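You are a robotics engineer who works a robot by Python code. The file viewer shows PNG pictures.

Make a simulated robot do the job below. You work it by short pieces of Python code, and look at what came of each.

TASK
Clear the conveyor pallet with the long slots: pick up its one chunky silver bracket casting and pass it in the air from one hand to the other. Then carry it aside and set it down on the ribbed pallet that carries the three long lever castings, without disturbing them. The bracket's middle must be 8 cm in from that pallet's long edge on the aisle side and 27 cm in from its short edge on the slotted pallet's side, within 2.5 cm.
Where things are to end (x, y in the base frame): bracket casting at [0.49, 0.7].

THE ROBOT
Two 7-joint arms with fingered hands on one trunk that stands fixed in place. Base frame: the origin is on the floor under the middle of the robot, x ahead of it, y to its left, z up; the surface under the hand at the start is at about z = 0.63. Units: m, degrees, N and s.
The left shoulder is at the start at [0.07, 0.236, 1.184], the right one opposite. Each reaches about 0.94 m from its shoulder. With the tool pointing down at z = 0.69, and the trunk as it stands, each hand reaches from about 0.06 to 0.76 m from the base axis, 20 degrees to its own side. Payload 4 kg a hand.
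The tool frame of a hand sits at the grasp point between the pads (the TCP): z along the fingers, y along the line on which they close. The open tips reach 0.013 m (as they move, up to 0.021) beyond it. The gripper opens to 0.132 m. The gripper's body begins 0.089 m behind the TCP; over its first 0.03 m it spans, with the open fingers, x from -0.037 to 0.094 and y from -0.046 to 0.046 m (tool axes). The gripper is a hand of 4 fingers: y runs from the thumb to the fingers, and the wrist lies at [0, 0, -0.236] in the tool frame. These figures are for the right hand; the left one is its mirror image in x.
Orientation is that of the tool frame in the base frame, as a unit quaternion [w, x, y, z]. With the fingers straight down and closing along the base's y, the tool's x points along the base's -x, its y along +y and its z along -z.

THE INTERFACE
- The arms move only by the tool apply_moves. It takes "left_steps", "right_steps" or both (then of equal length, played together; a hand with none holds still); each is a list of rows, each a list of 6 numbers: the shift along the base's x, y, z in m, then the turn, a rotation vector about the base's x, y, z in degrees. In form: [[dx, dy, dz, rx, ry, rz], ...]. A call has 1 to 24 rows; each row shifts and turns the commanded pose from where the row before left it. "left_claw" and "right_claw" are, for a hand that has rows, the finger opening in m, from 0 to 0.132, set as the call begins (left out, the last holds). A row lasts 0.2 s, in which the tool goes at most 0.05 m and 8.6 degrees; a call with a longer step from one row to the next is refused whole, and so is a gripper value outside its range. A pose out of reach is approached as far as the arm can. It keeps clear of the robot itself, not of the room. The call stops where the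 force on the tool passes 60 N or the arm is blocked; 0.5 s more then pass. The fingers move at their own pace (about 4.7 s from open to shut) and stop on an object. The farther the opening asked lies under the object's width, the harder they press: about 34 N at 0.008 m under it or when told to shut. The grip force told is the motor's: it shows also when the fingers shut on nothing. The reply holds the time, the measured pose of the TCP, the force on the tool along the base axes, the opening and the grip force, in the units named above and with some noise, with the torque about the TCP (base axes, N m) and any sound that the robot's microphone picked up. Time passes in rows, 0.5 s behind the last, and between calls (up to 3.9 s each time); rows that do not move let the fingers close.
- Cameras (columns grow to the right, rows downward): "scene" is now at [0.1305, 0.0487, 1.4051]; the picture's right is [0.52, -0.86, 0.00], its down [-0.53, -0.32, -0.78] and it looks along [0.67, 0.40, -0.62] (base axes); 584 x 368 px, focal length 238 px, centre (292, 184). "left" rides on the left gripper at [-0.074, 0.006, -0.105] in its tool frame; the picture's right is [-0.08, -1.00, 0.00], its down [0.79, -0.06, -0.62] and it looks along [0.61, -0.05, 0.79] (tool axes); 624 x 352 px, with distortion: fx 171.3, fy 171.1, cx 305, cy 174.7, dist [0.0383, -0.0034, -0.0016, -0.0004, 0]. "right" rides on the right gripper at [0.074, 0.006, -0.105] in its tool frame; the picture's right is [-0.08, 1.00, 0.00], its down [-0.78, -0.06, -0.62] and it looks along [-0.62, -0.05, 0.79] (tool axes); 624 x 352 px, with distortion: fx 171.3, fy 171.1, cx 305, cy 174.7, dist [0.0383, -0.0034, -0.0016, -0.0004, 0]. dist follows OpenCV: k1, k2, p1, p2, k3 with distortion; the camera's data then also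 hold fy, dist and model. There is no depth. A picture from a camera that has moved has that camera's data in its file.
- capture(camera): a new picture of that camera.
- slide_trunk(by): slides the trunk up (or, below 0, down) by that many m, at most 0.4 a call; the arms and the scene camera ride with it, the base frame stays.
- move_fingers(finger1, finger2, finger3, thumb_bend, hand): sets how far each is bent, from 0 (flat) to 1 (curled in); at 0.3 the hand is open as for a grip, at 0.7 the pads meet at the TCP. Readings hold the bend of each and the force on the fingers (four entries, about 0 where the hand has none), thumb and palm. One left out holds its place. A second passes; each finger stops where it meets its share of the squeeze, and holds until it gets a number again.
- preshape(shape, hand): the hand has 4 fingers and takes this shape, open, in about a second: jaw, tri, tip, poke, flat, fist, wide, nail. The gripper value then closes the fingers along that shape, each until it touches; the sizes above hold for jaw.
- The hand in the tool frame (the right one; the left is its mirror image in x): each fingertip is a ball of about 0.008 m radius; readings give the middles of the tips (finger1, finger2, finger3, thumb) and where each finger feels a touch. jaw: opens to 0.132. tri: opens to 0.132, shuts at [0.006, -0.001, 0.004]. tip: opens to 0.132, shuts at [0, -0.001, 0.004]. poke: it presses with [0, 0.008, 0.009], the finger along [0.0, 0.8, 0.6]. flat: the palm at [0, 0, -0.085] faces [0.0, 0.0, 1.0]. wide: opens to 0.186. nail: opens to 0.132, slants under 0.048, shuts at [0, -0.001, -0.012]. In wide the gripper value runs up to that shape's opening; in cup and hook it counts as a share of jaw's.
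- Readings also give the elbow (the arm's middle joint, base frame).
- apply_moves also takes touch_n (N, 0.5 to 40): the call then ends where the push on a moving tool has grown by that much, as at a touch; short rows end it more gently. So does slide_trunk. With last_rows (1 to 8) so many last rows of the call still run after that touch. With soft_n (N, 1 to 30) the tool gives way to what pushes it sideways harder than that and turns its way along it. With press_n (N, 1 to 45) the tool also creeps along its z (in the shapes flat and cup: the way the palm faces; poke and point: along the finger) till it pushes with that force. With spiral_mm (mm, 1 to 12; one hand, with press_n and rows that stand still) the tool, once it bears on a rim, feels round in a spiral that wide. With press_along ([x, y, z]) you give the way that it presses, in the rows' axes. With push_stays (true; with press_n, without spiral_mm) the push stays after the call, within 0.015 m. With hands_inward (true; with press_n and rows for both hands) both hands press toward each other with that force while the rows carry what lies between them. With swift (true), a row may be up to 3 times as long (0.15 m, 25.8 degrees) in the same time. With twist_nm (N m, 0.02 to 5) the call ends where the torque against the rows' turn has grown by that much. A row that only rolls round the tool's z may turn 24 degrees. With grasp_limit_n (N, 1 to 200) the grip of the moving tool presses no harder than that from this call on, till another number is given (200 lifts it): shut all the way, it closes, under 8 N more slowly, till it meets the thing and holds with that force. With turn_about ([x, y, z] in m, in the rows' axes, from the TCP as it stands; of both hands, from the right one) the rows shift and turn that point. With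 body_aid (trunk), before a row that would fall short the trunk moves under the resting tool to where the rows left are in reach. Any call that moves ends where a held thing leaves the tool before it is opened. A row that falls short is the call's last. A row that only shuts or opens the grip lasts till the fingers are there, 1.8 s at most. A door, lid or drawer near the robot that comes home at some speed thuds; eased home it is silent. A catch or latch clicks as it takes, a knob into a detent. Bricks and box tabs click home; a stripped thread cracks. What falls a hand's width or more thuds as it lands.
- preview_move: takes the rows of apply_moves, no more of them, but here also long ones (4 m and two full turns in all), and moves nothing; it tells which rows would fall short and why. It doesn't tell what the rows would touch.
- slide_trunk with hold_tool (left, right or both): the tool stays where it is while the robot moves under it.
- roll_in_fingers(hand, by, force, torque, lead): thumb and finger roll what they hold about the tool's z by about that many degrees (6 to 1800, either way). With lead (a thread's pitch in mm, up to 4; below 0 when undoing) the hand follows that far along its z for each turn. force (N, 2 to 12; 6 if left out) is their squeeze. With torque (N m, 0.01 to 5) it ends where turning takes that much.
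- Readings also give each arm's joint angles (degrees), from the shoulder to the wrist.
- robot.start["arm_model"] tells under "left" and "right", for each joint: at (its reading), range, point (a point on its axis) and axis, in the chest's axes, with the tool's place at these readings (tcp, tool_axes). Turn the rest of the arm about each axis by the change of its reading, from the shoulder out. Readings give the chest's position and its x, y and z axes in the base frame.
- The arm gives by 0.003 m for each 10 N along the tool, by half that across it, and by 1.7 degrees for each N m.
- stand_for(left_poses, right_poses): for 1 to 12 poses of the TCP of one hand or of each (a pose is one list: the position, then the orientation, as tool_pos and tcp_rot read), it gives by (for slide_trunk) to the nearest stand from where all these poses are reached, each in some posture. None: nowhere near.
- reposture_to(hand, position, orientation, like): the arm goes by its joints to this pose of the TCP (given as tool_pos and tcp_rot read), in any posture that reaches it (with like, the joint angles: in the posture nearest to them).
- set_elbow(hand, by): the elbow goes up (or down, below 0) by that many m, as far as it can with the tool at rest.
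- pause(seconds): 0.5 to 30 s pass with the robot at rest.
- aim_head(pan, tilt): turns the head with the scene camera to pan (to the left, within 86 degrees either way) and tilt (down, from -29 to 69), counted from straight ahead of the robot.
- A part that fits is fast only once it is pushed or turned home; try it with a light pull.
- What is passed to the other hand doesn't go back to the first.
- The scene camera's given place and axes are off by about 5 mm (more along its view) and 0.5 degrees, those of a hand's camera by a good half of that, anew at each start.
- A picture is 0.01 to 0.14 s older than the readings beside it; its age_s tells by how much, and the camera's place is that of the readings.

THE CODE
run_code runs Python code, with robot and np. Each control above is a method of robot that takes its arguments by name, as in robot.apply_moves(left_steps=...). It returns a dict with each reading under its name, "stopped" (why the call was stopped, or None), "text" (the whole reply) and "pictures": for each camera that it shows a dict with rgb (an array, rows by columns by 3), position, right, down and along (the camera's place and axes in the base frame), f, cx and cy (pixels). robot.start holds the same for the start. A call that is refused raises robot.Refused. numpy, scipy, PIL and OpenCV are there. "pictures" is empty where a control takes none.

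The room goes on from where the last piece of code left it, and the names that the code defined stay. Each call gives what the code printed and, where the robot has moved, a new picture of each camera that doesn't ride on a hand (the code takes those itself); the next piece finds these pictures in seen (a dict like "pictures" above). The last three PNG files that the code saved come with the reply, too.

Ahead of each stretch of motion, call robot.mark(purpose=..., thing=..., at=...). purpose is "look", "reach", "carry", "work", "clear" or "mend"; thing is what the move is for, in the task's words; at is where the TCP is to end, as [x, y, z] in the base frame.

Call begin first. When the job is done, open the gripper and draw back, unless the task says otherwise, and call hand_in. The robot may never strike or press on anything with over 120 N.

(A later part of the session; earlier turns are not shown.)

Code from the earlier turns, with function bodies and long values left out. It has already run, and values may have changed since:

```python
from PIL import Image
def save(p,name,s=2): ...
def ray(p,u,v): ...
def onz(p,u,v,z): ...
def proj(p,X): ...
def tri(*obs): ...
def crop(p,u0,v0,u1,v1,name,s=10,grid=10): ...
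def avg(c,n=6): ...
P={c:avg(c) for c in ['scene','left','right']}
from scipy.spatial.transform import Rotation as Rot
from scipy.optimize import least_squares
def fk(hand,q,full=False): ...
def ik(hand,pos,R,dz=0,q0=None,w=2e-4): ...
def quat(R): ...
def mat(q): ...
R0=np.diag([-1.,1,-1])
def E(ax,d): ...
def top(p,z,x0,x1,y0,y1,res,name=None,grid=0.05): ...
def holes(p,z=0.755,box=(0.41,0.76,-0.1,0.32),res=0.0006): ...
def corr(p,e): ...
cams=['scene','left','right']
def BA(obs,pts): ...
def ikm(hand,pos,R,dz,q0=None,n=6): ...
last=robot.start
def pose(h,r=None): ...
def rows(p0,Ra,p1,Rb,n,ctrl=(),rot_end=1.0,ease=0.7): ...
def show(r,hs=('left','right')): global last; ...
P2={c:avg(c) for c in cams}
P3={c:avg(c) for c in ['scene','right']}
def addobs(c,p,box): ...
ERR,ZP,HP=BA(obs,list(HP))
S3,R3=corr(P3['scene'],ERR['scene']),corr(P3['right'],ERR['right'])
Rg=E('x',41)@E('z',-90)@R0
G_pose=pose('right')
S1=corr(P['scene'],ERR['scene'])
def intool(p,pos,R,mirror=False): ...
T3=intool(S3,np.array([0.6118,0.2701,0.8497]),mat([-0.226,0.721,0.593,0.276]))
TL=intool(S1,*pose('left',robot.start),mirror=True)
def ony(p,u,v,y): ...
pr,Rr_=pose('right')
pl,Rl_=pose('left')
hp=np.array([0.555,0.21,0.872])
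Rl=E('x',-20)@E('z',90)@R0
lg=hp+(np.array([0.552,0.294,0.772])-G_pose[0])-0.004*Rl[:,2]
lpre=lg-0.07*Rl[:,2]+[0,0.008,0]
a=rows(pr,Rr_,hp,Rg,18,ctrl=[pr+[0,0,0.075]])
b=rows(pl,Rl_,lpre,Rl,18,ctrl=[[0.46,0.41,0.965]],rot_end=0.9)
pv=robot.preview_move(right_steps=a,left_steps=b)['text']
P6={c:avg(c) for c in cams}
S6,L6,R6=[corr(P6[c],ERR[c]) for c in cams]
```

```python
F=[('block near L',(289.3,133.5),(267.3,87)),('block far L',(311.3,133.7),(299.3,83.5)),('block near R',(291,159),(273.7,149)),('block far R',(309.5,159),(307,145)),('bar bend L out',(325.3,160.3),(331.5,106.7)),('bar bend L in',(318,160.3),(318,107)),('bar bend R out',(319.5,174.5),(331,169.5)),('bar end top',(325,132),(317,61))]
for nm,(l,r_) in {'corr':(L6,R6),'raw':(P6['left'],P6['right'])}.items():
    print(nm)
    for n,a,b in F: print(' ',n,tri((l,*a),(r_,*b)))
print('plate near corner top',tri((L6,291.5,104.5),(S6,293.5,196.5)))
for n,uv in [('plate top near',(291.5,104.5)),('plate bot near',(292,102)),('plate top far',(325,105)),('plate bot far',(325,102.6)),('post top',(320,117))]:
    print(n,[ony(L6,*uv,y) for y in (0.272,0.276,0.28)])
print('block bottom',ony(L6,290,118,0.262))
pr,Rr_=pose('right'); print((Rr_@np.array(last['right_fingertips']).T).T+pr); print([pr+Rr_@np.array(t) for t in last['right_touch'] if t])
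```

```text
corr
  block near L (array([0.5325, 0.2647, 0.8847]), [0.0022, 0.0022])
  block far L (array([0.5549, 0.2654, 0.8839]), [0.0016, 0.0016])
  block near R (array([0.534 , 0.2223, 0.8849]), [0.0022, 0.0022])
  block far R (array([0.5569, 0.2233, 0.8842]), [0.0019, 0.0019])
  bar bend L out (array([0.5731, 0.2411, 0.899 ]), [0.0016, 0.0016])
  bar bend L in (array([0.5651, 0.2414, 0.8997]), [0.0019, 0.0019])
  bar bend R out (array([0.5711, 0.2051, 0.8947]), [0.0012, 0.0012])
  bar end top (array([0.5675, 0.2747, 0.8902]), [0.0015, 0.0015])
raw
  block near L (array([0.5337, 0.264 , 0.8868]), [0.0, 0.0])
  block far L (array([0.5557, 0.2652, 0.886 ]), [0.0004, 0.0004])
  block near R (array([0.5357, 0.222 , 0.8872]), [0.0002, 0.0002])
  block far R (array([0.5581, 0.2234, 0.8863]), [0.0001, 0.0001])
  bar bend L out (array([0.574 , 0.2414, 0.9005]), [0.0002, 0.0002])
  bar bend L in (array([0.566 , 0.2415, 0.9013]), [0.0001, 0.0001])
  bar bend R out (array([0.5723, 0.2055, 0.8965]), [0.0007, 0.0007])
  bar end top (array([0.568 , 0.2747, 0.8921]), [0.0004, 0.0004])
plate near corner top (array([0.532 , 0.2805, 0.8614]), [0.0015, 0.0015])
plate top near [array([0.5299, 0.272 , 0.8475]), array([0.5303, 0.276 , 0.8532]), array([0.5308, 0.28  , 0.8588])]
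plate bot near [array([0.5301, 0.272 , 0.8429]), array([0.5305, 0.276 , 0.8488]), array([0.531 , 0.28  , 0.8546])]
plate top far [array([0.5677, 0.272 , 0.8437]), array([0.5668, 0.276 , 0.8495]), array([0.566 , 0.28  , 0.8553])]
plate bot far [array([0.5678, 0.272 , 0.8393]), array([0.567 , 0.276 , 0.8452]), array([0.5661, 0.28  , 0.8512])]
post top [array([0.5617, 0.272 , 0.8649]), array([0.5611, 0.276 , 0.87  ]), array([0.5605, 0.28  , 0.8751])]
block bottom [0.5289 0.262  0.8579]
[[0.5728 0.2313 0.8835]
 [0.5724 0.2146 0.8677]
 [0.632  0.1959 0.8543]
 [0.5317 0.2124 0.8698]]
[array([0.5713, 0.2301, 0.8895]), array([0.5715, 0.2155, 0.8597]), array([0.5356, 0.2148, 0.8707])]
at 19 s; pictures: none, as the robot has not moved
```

```python
ERR['left']=np.zeros(6);ERR['right']=np.zeros(6)
pl,Rl_=pose('left')
lg=np.array([0.5462,0.2525,0.8713])-0.0048*Rl[:,2]
robot.mark(purpose='reach',thing='bracket casting',at=lg.tolist())
b=rows((pl+lpre)/2,Rl,lg,Rl,9,ctrl=[lg-0.03*Rl[:,2]+[0.004,0.001,0]])
show(robot.apply_moves(left_steps=b,touch_n=3))
P7={c:avg(c) for c in cams}
S7,L7,R7=[corr(P7[c],ERR[c]) for c in cams]
crop(L7,180,70,440,260,'a.png',5)
crop(R7,160,20,460,230,'b.png',4)
crop(S7,240,90,400,220,'c.png',7)
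pl,Rl_=pose('left'); print(lg,(Rl_@np.array(last['left_fingertips']).T).T+pl)
```

```text
t 22.4 stopped None
left {'tool_pos': [0.5458, 0.253, 0.8764], 'tcp_rot': [-0.123, -0.696, 0.697, -0.12], 'contact_force': [0.1, 0.8, 0.0], 'moment': [-0.01, -0.01, -0.03], 'gripper_width': 0.0709, 'finger_force': 0.0, 'shape': 'jaw', 'bend': [0.49, 0.49, 0.49, 0.48], 'finger forces': [0.1, 0.0, 0.1, 0.0, 0.0, 0.0], 'fingertips': [[-0.0223, 0.0425, 0.0055], [0.0004, 0.0434, 0.0048], [0.0232, 0.0433, 0.0048], [-0.0002, -0.0455, 0.0042]], 'joint angles': [-44.8, 133.7, 43.7, 100.0, -56.5, 39.8, -35.0], 'elbow': [0.2659, 0.4738, 1.2202]}
right {'tool_pos': [0.5553, 0.2104, 0.8721], 'tcp_rot': [-0.247, 0.662, 0.662, 0.248], 'contact_force': [-0.2, 0.2, -1.8], 'moment': [-0.03, -0.01, 0.04], 'gripper_width': 0.0247, 'finger_force': 20.3, 'shape': 'tri', 'bend': [0.65, 0.64, 0.27, 0.61], 'finger forces': [8.6, 13.2, 0.1, 0.0, 19.8, 0.0], 'fingertips': [[0.0232, 0.0176, 0.0052], [0.0002, 0.0172, 0.0062], [-0.0227, 0.0768, 0.0041], [-0.0001, -0.0235, 0.0031]], 'touch': [[0.0261, 0.0155, -0.0006], [-0.0037, 0.0167, 0.0129], None, [0.0022, -0.0192, 0.0035]], 'joint angles': [86.4, 5.2, -72.5, 76.0, -67.1, 6.1, 160.7], 'elbow': [0.4185, -0.2375, 1.0397]}
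{"left joints allow a turn about the tool's z of": [150.0, -210.0]}
[0.5462 0.2541 0.8758] [[0.5033 0.2722 0.8638]
 [0.5024 0.2511 0.8722]
 [0.5025 0.2296 0.8799]
 [0.5913 0.2517 0.8722]]
at 22 s; pictures: scene, a.png, b.png, c.png
```

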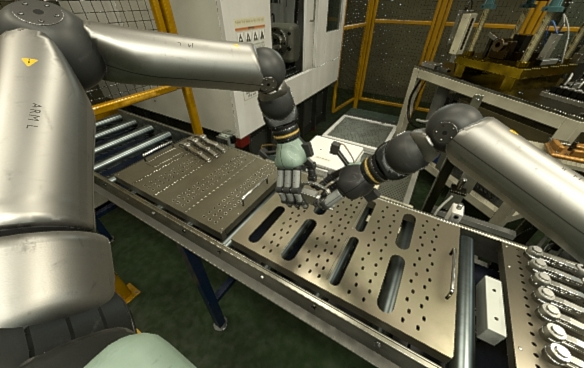

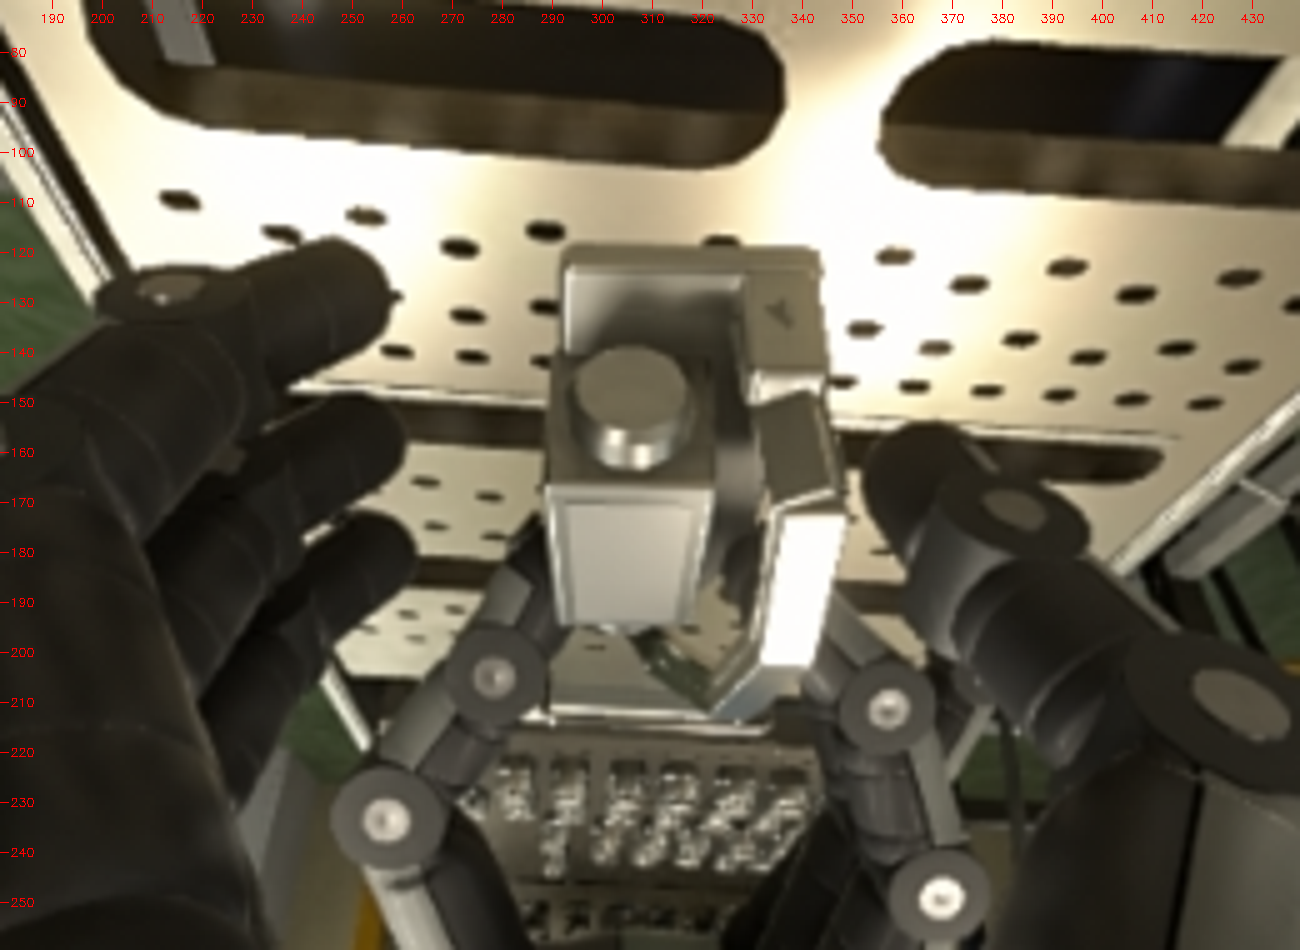

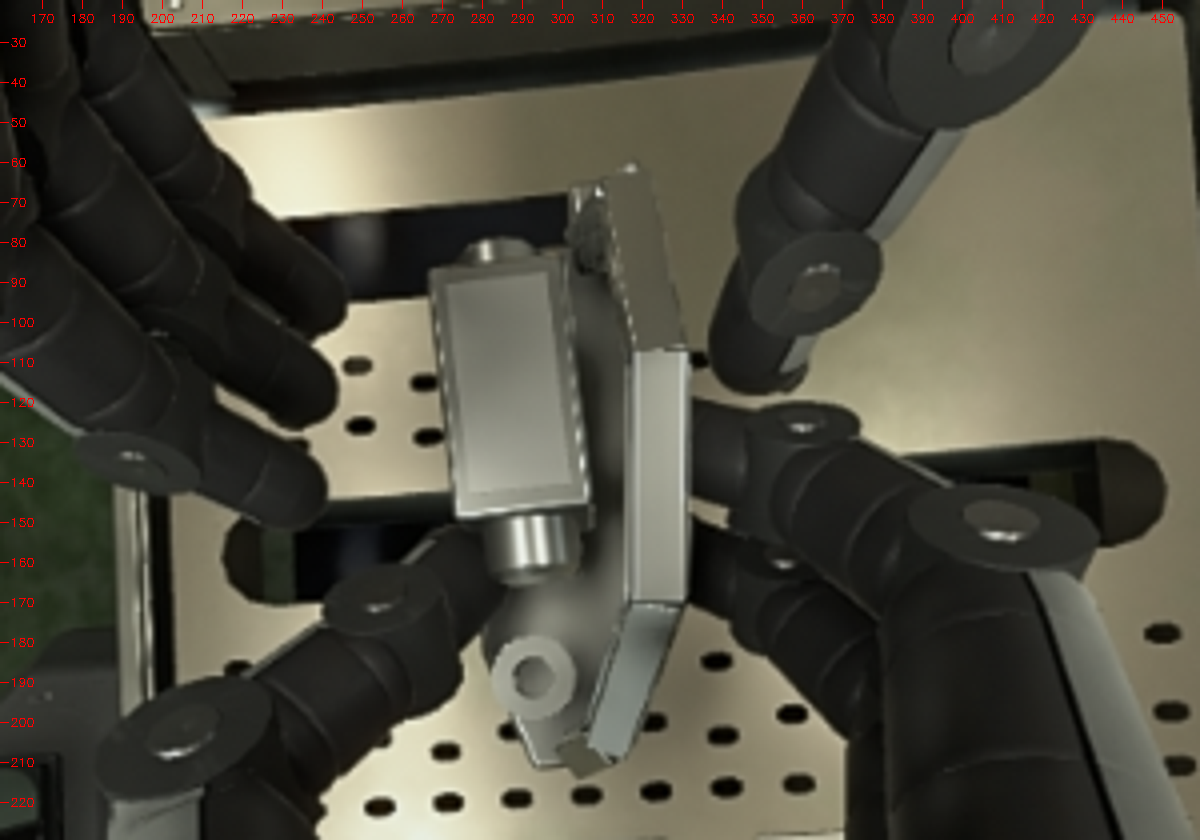

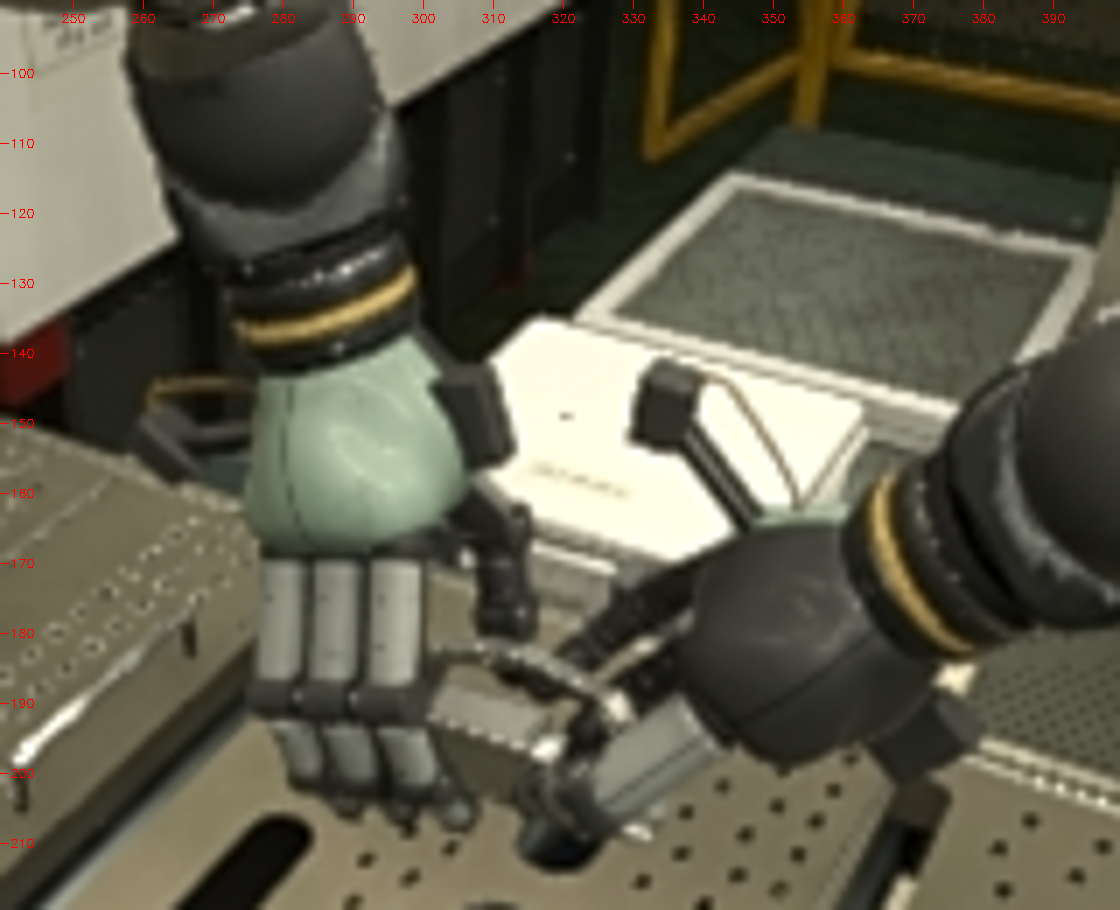

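```python
L6=P6['left'];R6=P6['right']
for n,a,b in [('plate top near',(291.5,104.5),(292.3,123)),('plate bot near',(292,102),(292.7,118.5)),('plate bot far',(325,102.6),(343,119.3)),('block near L',(289.3,133.5),(288.7,166.7)),('R thumb DIP',(281.3,167.6),(278.3,205)),('R f1 DIP',(336.3,168.2),(357,211.5)),('bar end low',(322.5,119.5),(342,148))]:
    print(n,tri((L6,*a),(L7,*b)))
print('R thumb DIP',tri((R7,254,169.5),(L7,278.3,205)))
print('block near L',tri((R7,267.3,87),(L7,288.7,166.7)))
print('bar bend',tri((R7,331.5,106.7),(L7,341.5,202.7)))
pr,Rr_=pose('right'); print(Rr_.T@(tri((R7,254,169.5),(L7,278.3,205))[0]-pr))
```

```text
plate top near (array([0.5341, 0.2788, 0.8608]), [0.0, 0.0])
plate bot near (array([0.5341, 0.2771, 0.8542]), [0.0001, 0.0001])
plate bot far (array([0.5687, 0.2798, 0.8545]), [0.0001, 0.0001])
block near L (array([0.5335, 0.262 , 0.8847]), [0.0, 0.0])
R thumb DIP (array([0.5236, 0.2069, 0.8906]), [0.0003, 0.0003])
R f1 DIP (array([0.5893, 0.2286, 0.9011]), [0.0, 0.0])
bar end low (array([0.5655, 0.2802, 0.8812]), [0.0002, 0.0002])
R thumb DIP (array([0.5239, 0.2089, 0.8915]), [0.0002, 0.0002])
block near L (array([0.5337, 0.2643, 0.8864]), [0.0001, 0.0001])
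bar bend (array([0.5738, 0.2416, 0.9   ]), [0.0001, 0.0001])
[ 0.0116 -0.0314 -0.0156]
at 22 s; pictures: none, as the robot has not moved
```

```python
pl,Rl_=pose('left')
Rl2=E('x',-16)@E('z',90)@R0
lg2=np.array([0.5492,0.2522,0.8695])-0.0048*Rl2[:,2]
robot.mark(purpose='reach',thing='bracket casting',at=lg2.tolist())
show(robot.apply_moves(left_steps=rows(pl,Rl,lg2,Rl2,3)+[[0]*6]*7,left_claw=0.0,grasp_limit_n=20))
P8={c:avg(c) for c in cams}
S8,L8,R8=[corr(P8[c],ERR[c]) for c in cams]
crop(L8,180,70,440,260,'a.png',5)
crop(R8,160,20,460,230,'b.png',4)
crop(S8,240,90,400,220,'c.png',7)
pl,Rl_=pose('left'); print((Rl_@np.array(last['left_fingertips']).T).T+pl); print([pl+Rl_@np.array(t) if t else None for t in last.get('left_touch',[])])
```

```text
t 25.3 stopped None
left {'tool_pos': [0.5491, 0.2542, 0.874], 'tcp_rot': [-0.102, -0.699, 0.702, -0.093], 'contact_force': [-0.4, -0.8, -0.3], 'mean force': [-0.02, -0.15, 0.09], 'moment': [0.0, 0.37, -0.1], 'gripper_width': 0.0271, 'finger_force': 20.1, 'shape': 'jaw', 'bend': [0.63, 0.62, 0.63, 0.61], 'finger forces': [6.3, 6.8, 6.8, 0.0, 19.3, 0.1], 'fingertips': [[-0.0221, 0.0197, 0.0047], [0.0001, 0.0207, 0.0048], [0.023, 0.0197, 0.0048], [-0.0002, -0.0205, 0.0017]], 'touch': [[-0.0229, 0.0159, 0.0062], [0.0003, 0.0157, 0.0057], [0.0235, 0.0151, 0.0046], [-0.0001, -0.0245, -0.0175]], 'joint angles': [-45.3, 136.6, 44.2, 98.9, -59.3, 39.0, -35.4], 'elbow': [0.2731, 0.4576, 1.2251]}
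right {'tool_pos': [0.556, 0.2113, 0.8731], 'tcp_rot': [-0.246, 0.663, 0.662, 0.248], 'contact_force': [-1.0, 0.3, -1.7], 'mean force': [-0.03, -0.07, -1.1], 'moment': [0.02, -0.39, 0.08], 'gripper_width': 0.0249, 'finger_force': 19.8, 'shape': 'tri', 'bend': [0.66, 0.64, 0.27, 0.61], 'finger forces': [7.4, 21.4, 0.0, 0.0, 22.2, 0.1], 'fingertips': [[0.0229, 0.0162, 0.0039], [-0.0003, 0.0188, 0.0052], [-0.0227, 0.0768, 0.0041], [-0.0001, -0.0235, 0.0031]], 'touch': [[0.0259, 0.0148, -0.0012], [-0.0054, 0.0159, 0.0121], None, [0.0021, -0.0196, 0.0021]], 'joint angles': [86.6, 5.1, -72.4, 76.2, -67.2, 5.9, 161.1], 'elbow': [0.4188, -0.2379, 1.0443]}
{"left joints allow a turn about the tool's z of": [140.0, -210.0]}
[[0.5294 0.2743 0.8637]
 [0.5283 0.2529 0.8697]
 [0.5293 0.2309 0.8759]
 [0.5696 0.2538 0.8721]]
[array([0.5332, 0.2746, 0.862 ]), array([0.5333, 0.2524, 0.8688]), array([0.5339, 0.2304, 0.8762]), array([0.5738, 0.2589, 0.8905])]
at 25 s; pictures: scene, a.png, b.png, c.png
```

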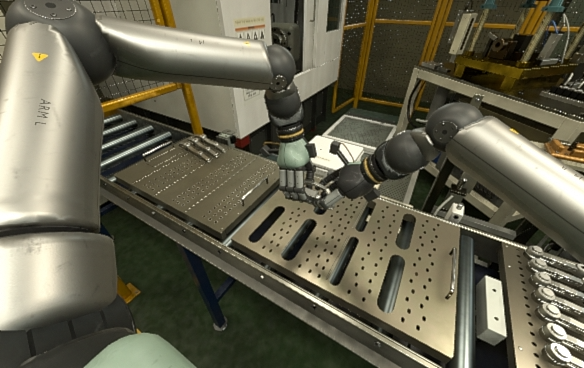

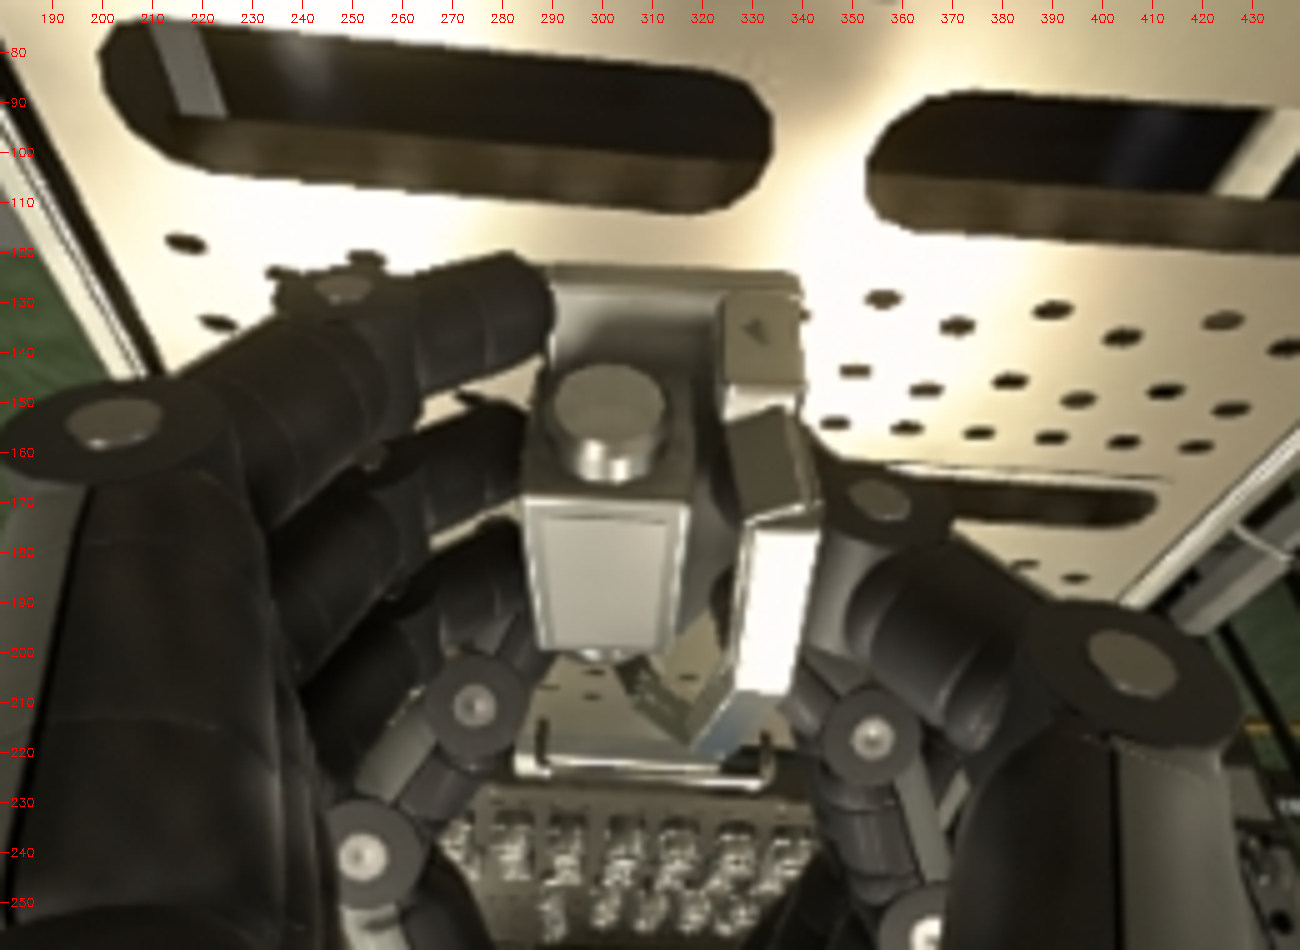

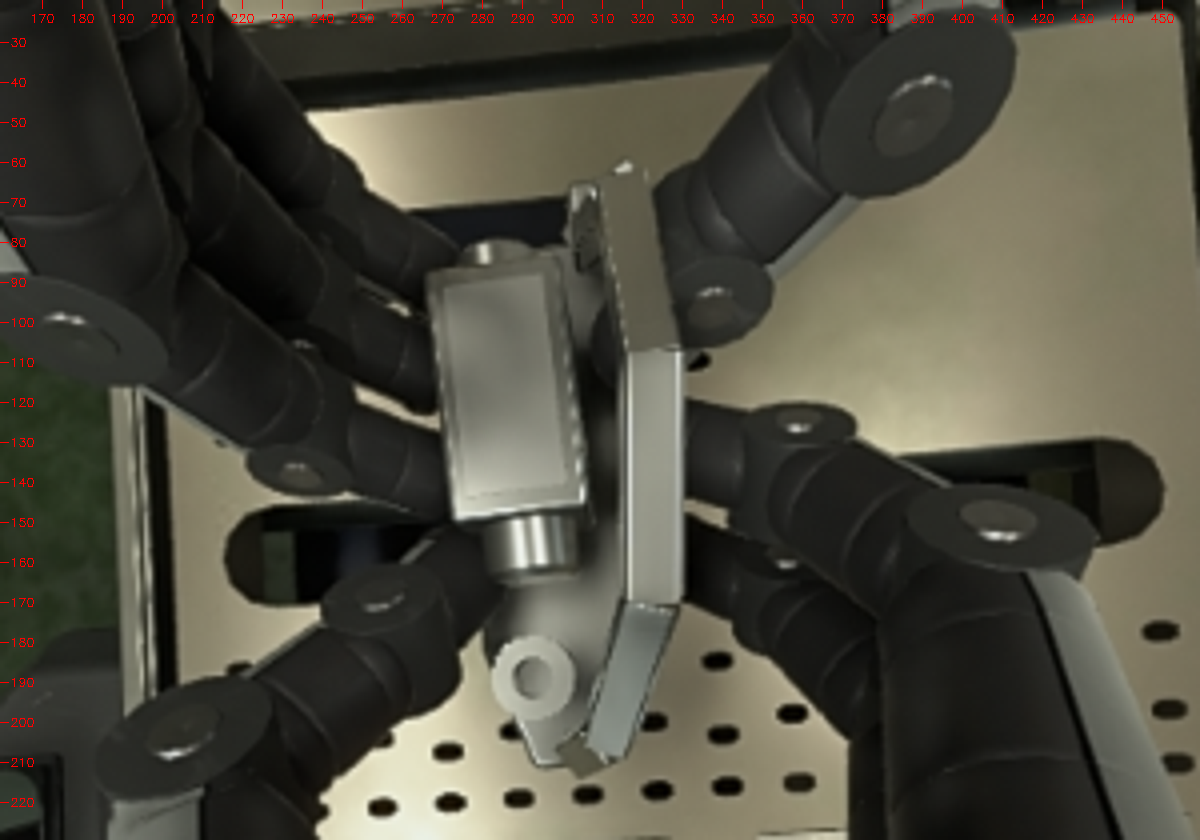

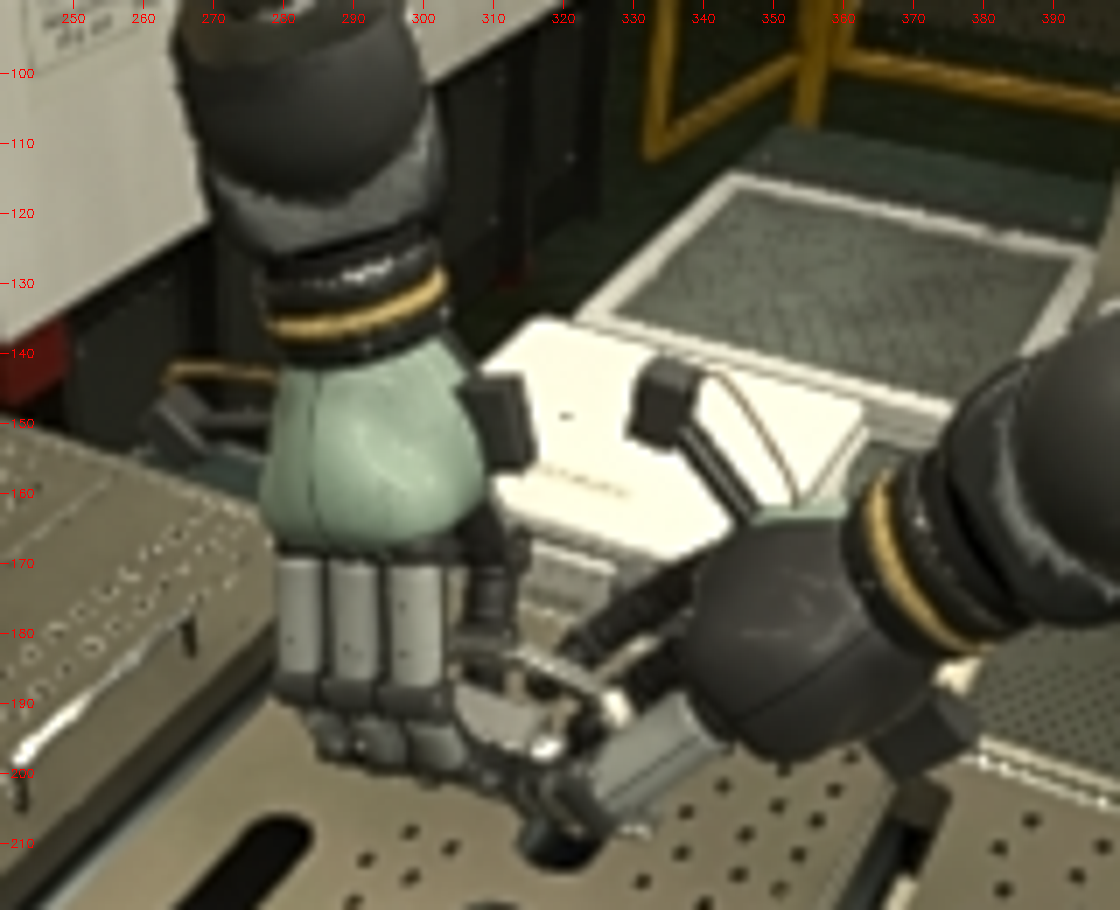

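```python
rback=np.array([0.555,0.07,0.93])
robot.mark(purpose='clear',thing='bracket casting',at=rback.tolist())
show(robot.apply_moves(right_steps=[[0]*6],right_claw=0.075))
P9={c:avg(c) for c in cams}
S9,L9,R9=[corr(P9[c],ERR[c]) for c in cams]
crop(L9,230,90,400,250,'a.png',7)
crop(R9,200,40,420,230,'b.png',5)
crop(S9,240,90,400,220,'c.png',7)
pl,Rl_=pose('left'); print((Rl_@np.array(last['left_fingertips']).T).T+pl); print([pl+Rl_@np.array(t) if t else None for t in last.get('left_touch',[])])
```

```text
t 27.1 stopped None
left {'tool_pos': [0.5483, 0.2562, 0.8746], 'tcp_rot': [-0.098, -0.7, 0.701, -0.096], 'contact_force': [-0.2, 0.8, -0.3], 'mean force': [-0.16, -0.37, 0.21], 'moment': [0.04, 0.03, 0.02], 'gripper_width': 0.0264, 'finger_force': 20.1, 'shape': 'jaw', 'bend': [0.66, 0.62, 0.63, 0.62], 'finger forces': [6.8, 6.7, 6.7, 0.1, 16.7, 0.0], 'fingertips': [[-0.0228, 0.0168, 0.0041], [0.0001, 0.0207, 0.0048], [0.023, 0.0197, 0.0048], [-0.0002, -0.0205, 0.0017]], 'touch': [[-0.0242, 0.014, 0.0117], [-0.0001, 0.0151, 0.0048], [0.0231, 0.0155, 0.0064], [0.0023, -0.0242, 0.0124]], 'joint angles': [-45.1, 136.2, 44.3, 99.4, -59.1, 38.3, -35.1], 'elbow': [0.2751, 0.4611, 1.2268]}
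right {'tool_pos': [0.5578, 0.2109, 0.8717], 'tcp_rot': [-0.246, 0.664, 0.662, 0.246], 'contact_force': [0.4, -0.7, 0.0], 'mean force': [-0.01, 0.4, 0.16], 'moment': [-0.02, -0.01, -0.02], 'gripper_width': 0.0747, 'finger_force': 0.1, 'shape': 'tri', 'bend': [0.47, 0.48, 0.02, 0.47], 'finger forces': [0.0, 0.1, 0.1, 0.0, 0.0, 0.0], 'fingertips': [[0.0228, 0.0455, 0.0049], [-0.0006, 0.0453, 0.0046], [-0.0235, 0.1024, -0.0118], [0.0003, -0.048, 0.0032]], 'joint angles': [86.5, 5.1, -72.5, 76.0, -67.2, 5.9, 161.0], 'elbow': [0.419, -0.2349, 1.045]}
{"right joints allow a turn about the tool's z of": [20.0, -360.0]}
[[0.5315 0.2771 0.8645]
 [0.5276 0.2548 0.8701]
 [0.5286 0.2328 0.8763]
 [0.5688 0.2559 0.8729]]
[array([0.5343, 0.2763, 0.8568]), array([0.5332, 0.255 , 0.87  ]), array([0.5328, 0.2323, 0.8748]), array([0.5725, 0.2506, 0.8632])]
at 27 s; pictures: scene, a.png, b.png, c.png
```

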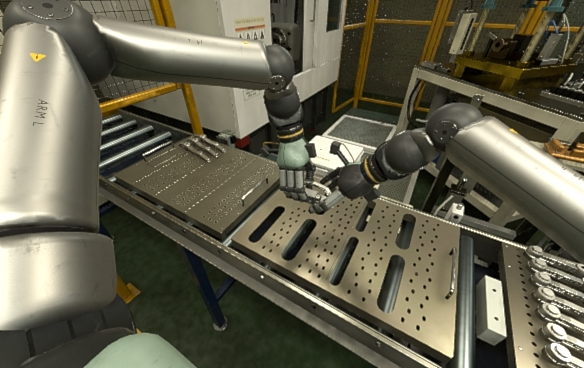

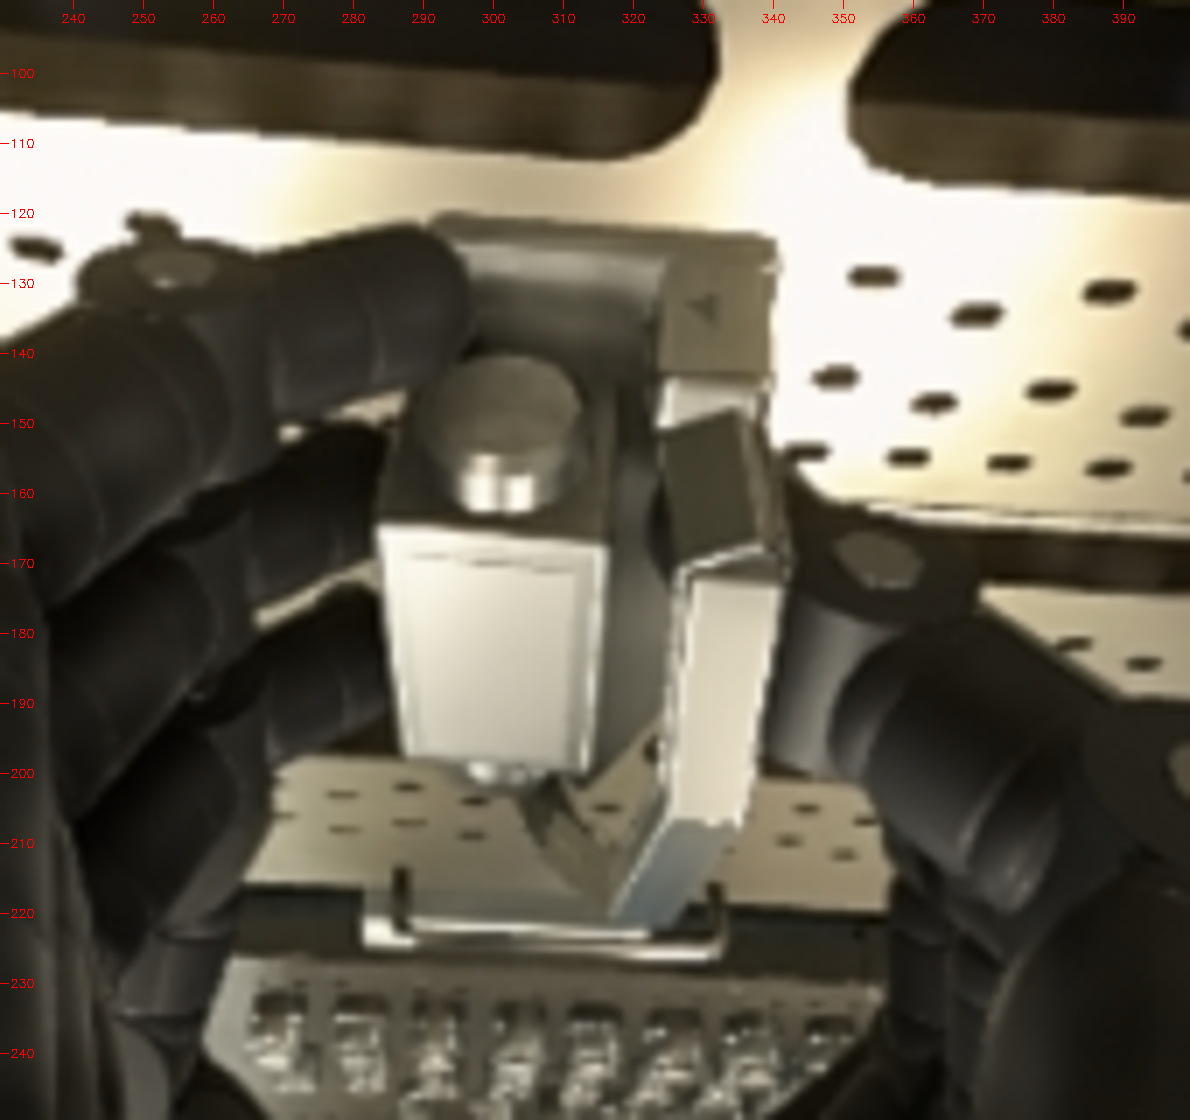

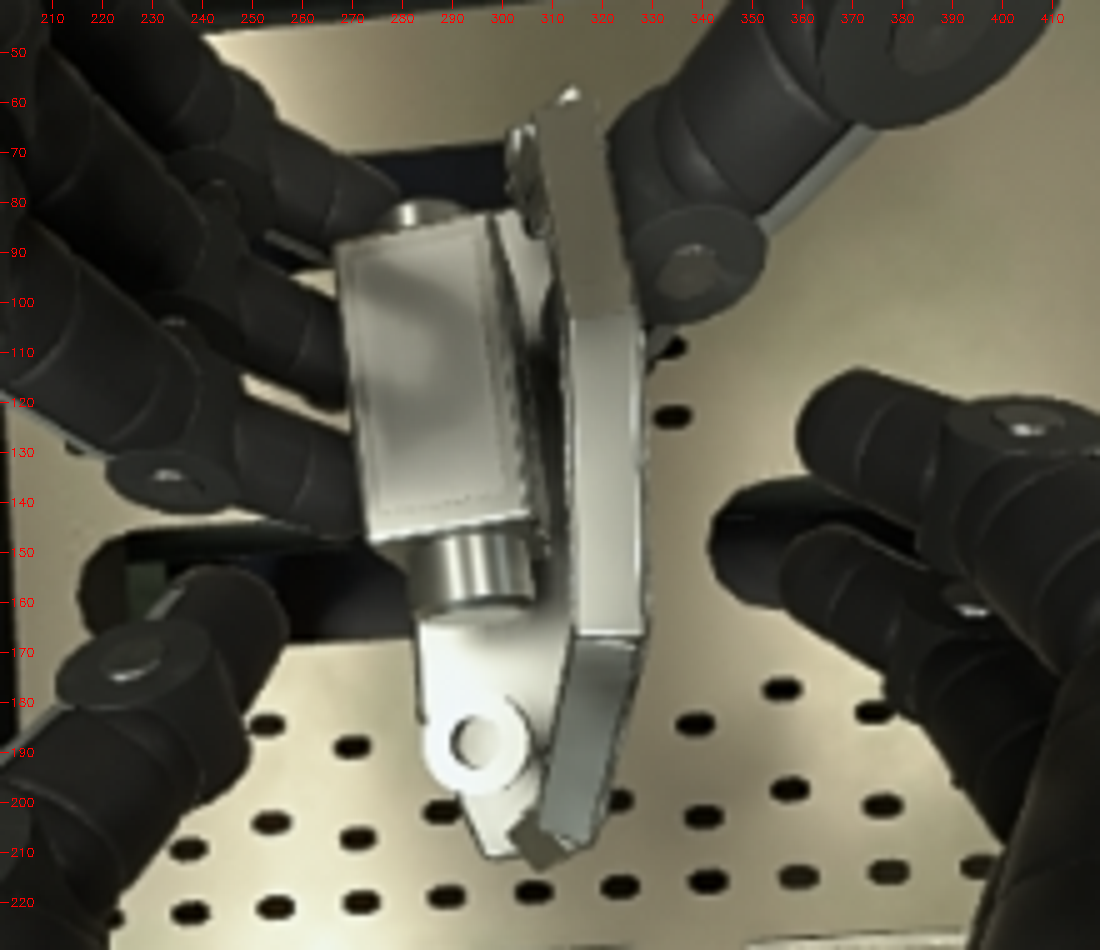

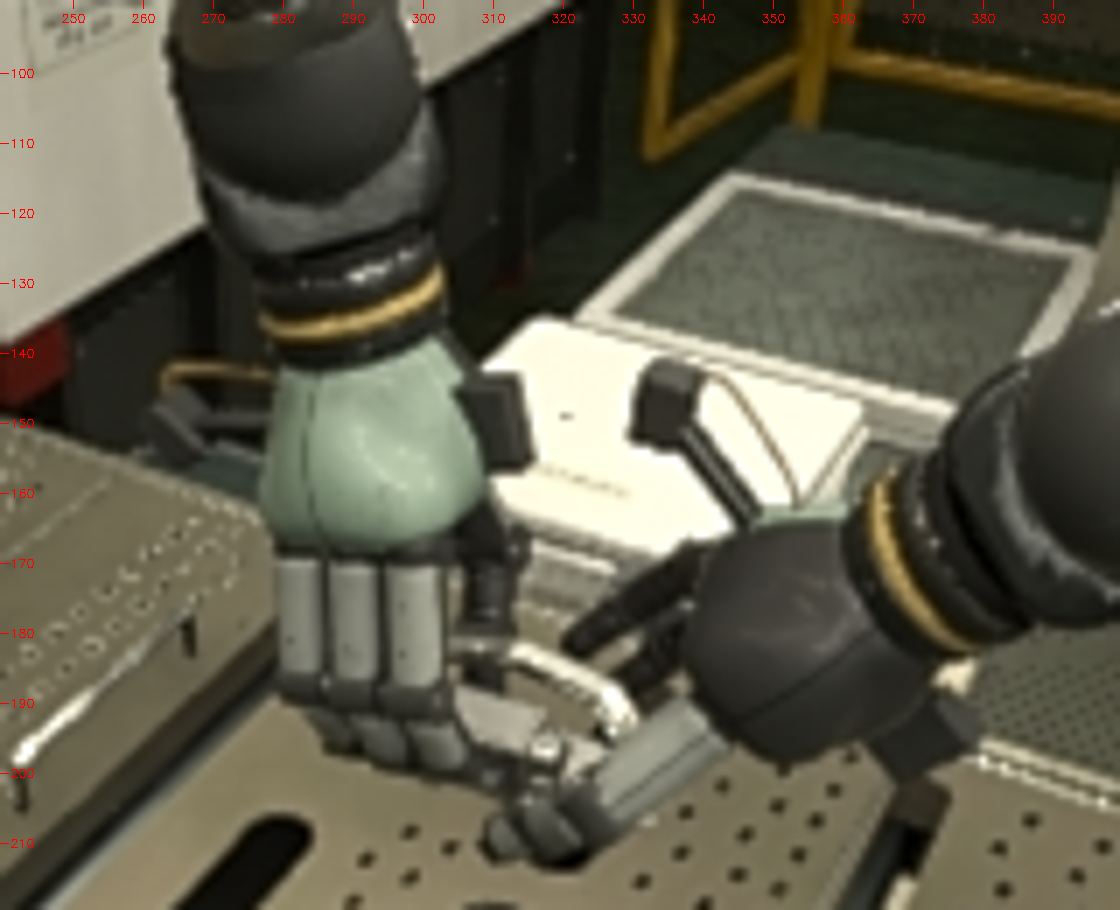

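```python
hole6=onz(R6,293,189,0.8697)
M=[((0.5337,0.264,0.8866),(283.7,164.3),(266.5,88)),((0.5557,0.2652,0.886),(316,167.5),(298,82.5)),((0.5357,0.222,0.8872),(287.3,198),(273.5,148)),((0.5581,0.2234,0.8863),(313.7,199.7),(306,143)),((0.574,0.2414,0.9005),(335.7,207.5),(327.5,101.5)),((0.566,0.2415,0.9013),(325.3,206.7),(313.5,102.7)),((0.5723,0.2055,0.8965),None,(328,166.5)),((0.568,0.2747,0.8921),None,(313.5,58)),((0.5341,0.2771,0.8542),(292,120),None),((0.5687,0.2798,0.8545),(339.7,123.3),None),(hole6,None,(294.5,188))]
c0=np.array([0.5525,0.229,0.855])
def f(x):
    Rm=Rot.from_rotvec(x[3:]).as_matrix(); r=[]
    for X,a,b in M:
        Y=Rm@(np.array(X)-c0)+c0+x[:3]
        if a: r+=list(proj(L9,Y)[0]-a)
        if b: r+=list(proj(R9,Y)[0]-b)
    return np.array(r)
s=least_squares(f,np.zeros(6),x_scale=.01); print(s.x[:3],np.degrees(s.x[3:]),s.fun.round(1))
Rb=Rot.from_rotvec(s.x[3:]).as_matrix(); cb=c0+s.x[:3]
pl,Rl_=pose('left'); Rin=Rl_.T@Rb; cin=Rl_.T@(cb-pl); print(cin)
for z in (0.750,0.755,0.760):
    print(z,'corner L1',onz(P['left'],332.5,82,z),'R3',onz(P3['right'],128,90,z),'R6',onz(R6,196,27,z))
a=top(P['left'],0.755,0.36,0.56,0.40,0.90,0.0004,grid=0.02);b=top(P2['left'],0.755,0.36,0.56,0.40,0.90,0.0004,grid=0.02)
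Image.fromarray(np.vstack([a,b])).save('a.png')
top(S9,0.755,0.33,0.85,0.38,1.1,0.0006,'b.png')
save(S9,'c.png',3)
```

```text
[ 0.0026  0.0007 -0.0011] [-1.4775 -5.2403  0.8104] [ 0.8  1.4 -0.2  0.6  0.8  0.5 -0.8  0.   1.  -0.2 -0.8 -0.6  0.3 -0.3
 -0.8 -0.9  0.9 -0.5 -1.1  0.8  0.4 -0.3 -1.   0.8  0.6 -1.8 -0.4  1.2
  0.5  1.   0.6  0.4 -0.2 -1.5]
[ 0.0199 -0.0069  0.0271]
0.75 corner L1 [0.4    0.4353 0.75  ] R3 [0.3986 0.4455 0.75  ] R6 [0.3981 0.4428 0.75  ]
0.755 corner L1 [0.4009 0.436  0.755 ] R3 [0.4033 0.4413 0.755 ] R6 [0.4014 0.4379 0.755 ]
0.76 corner L1 [0.4017 0.4368 0.76  ] R3 [0.4081 0.437  0.76  ] R6 [0.4046 0.433  0.76  ]
at 27 s; pictures: a.png, b.png, c.png
```

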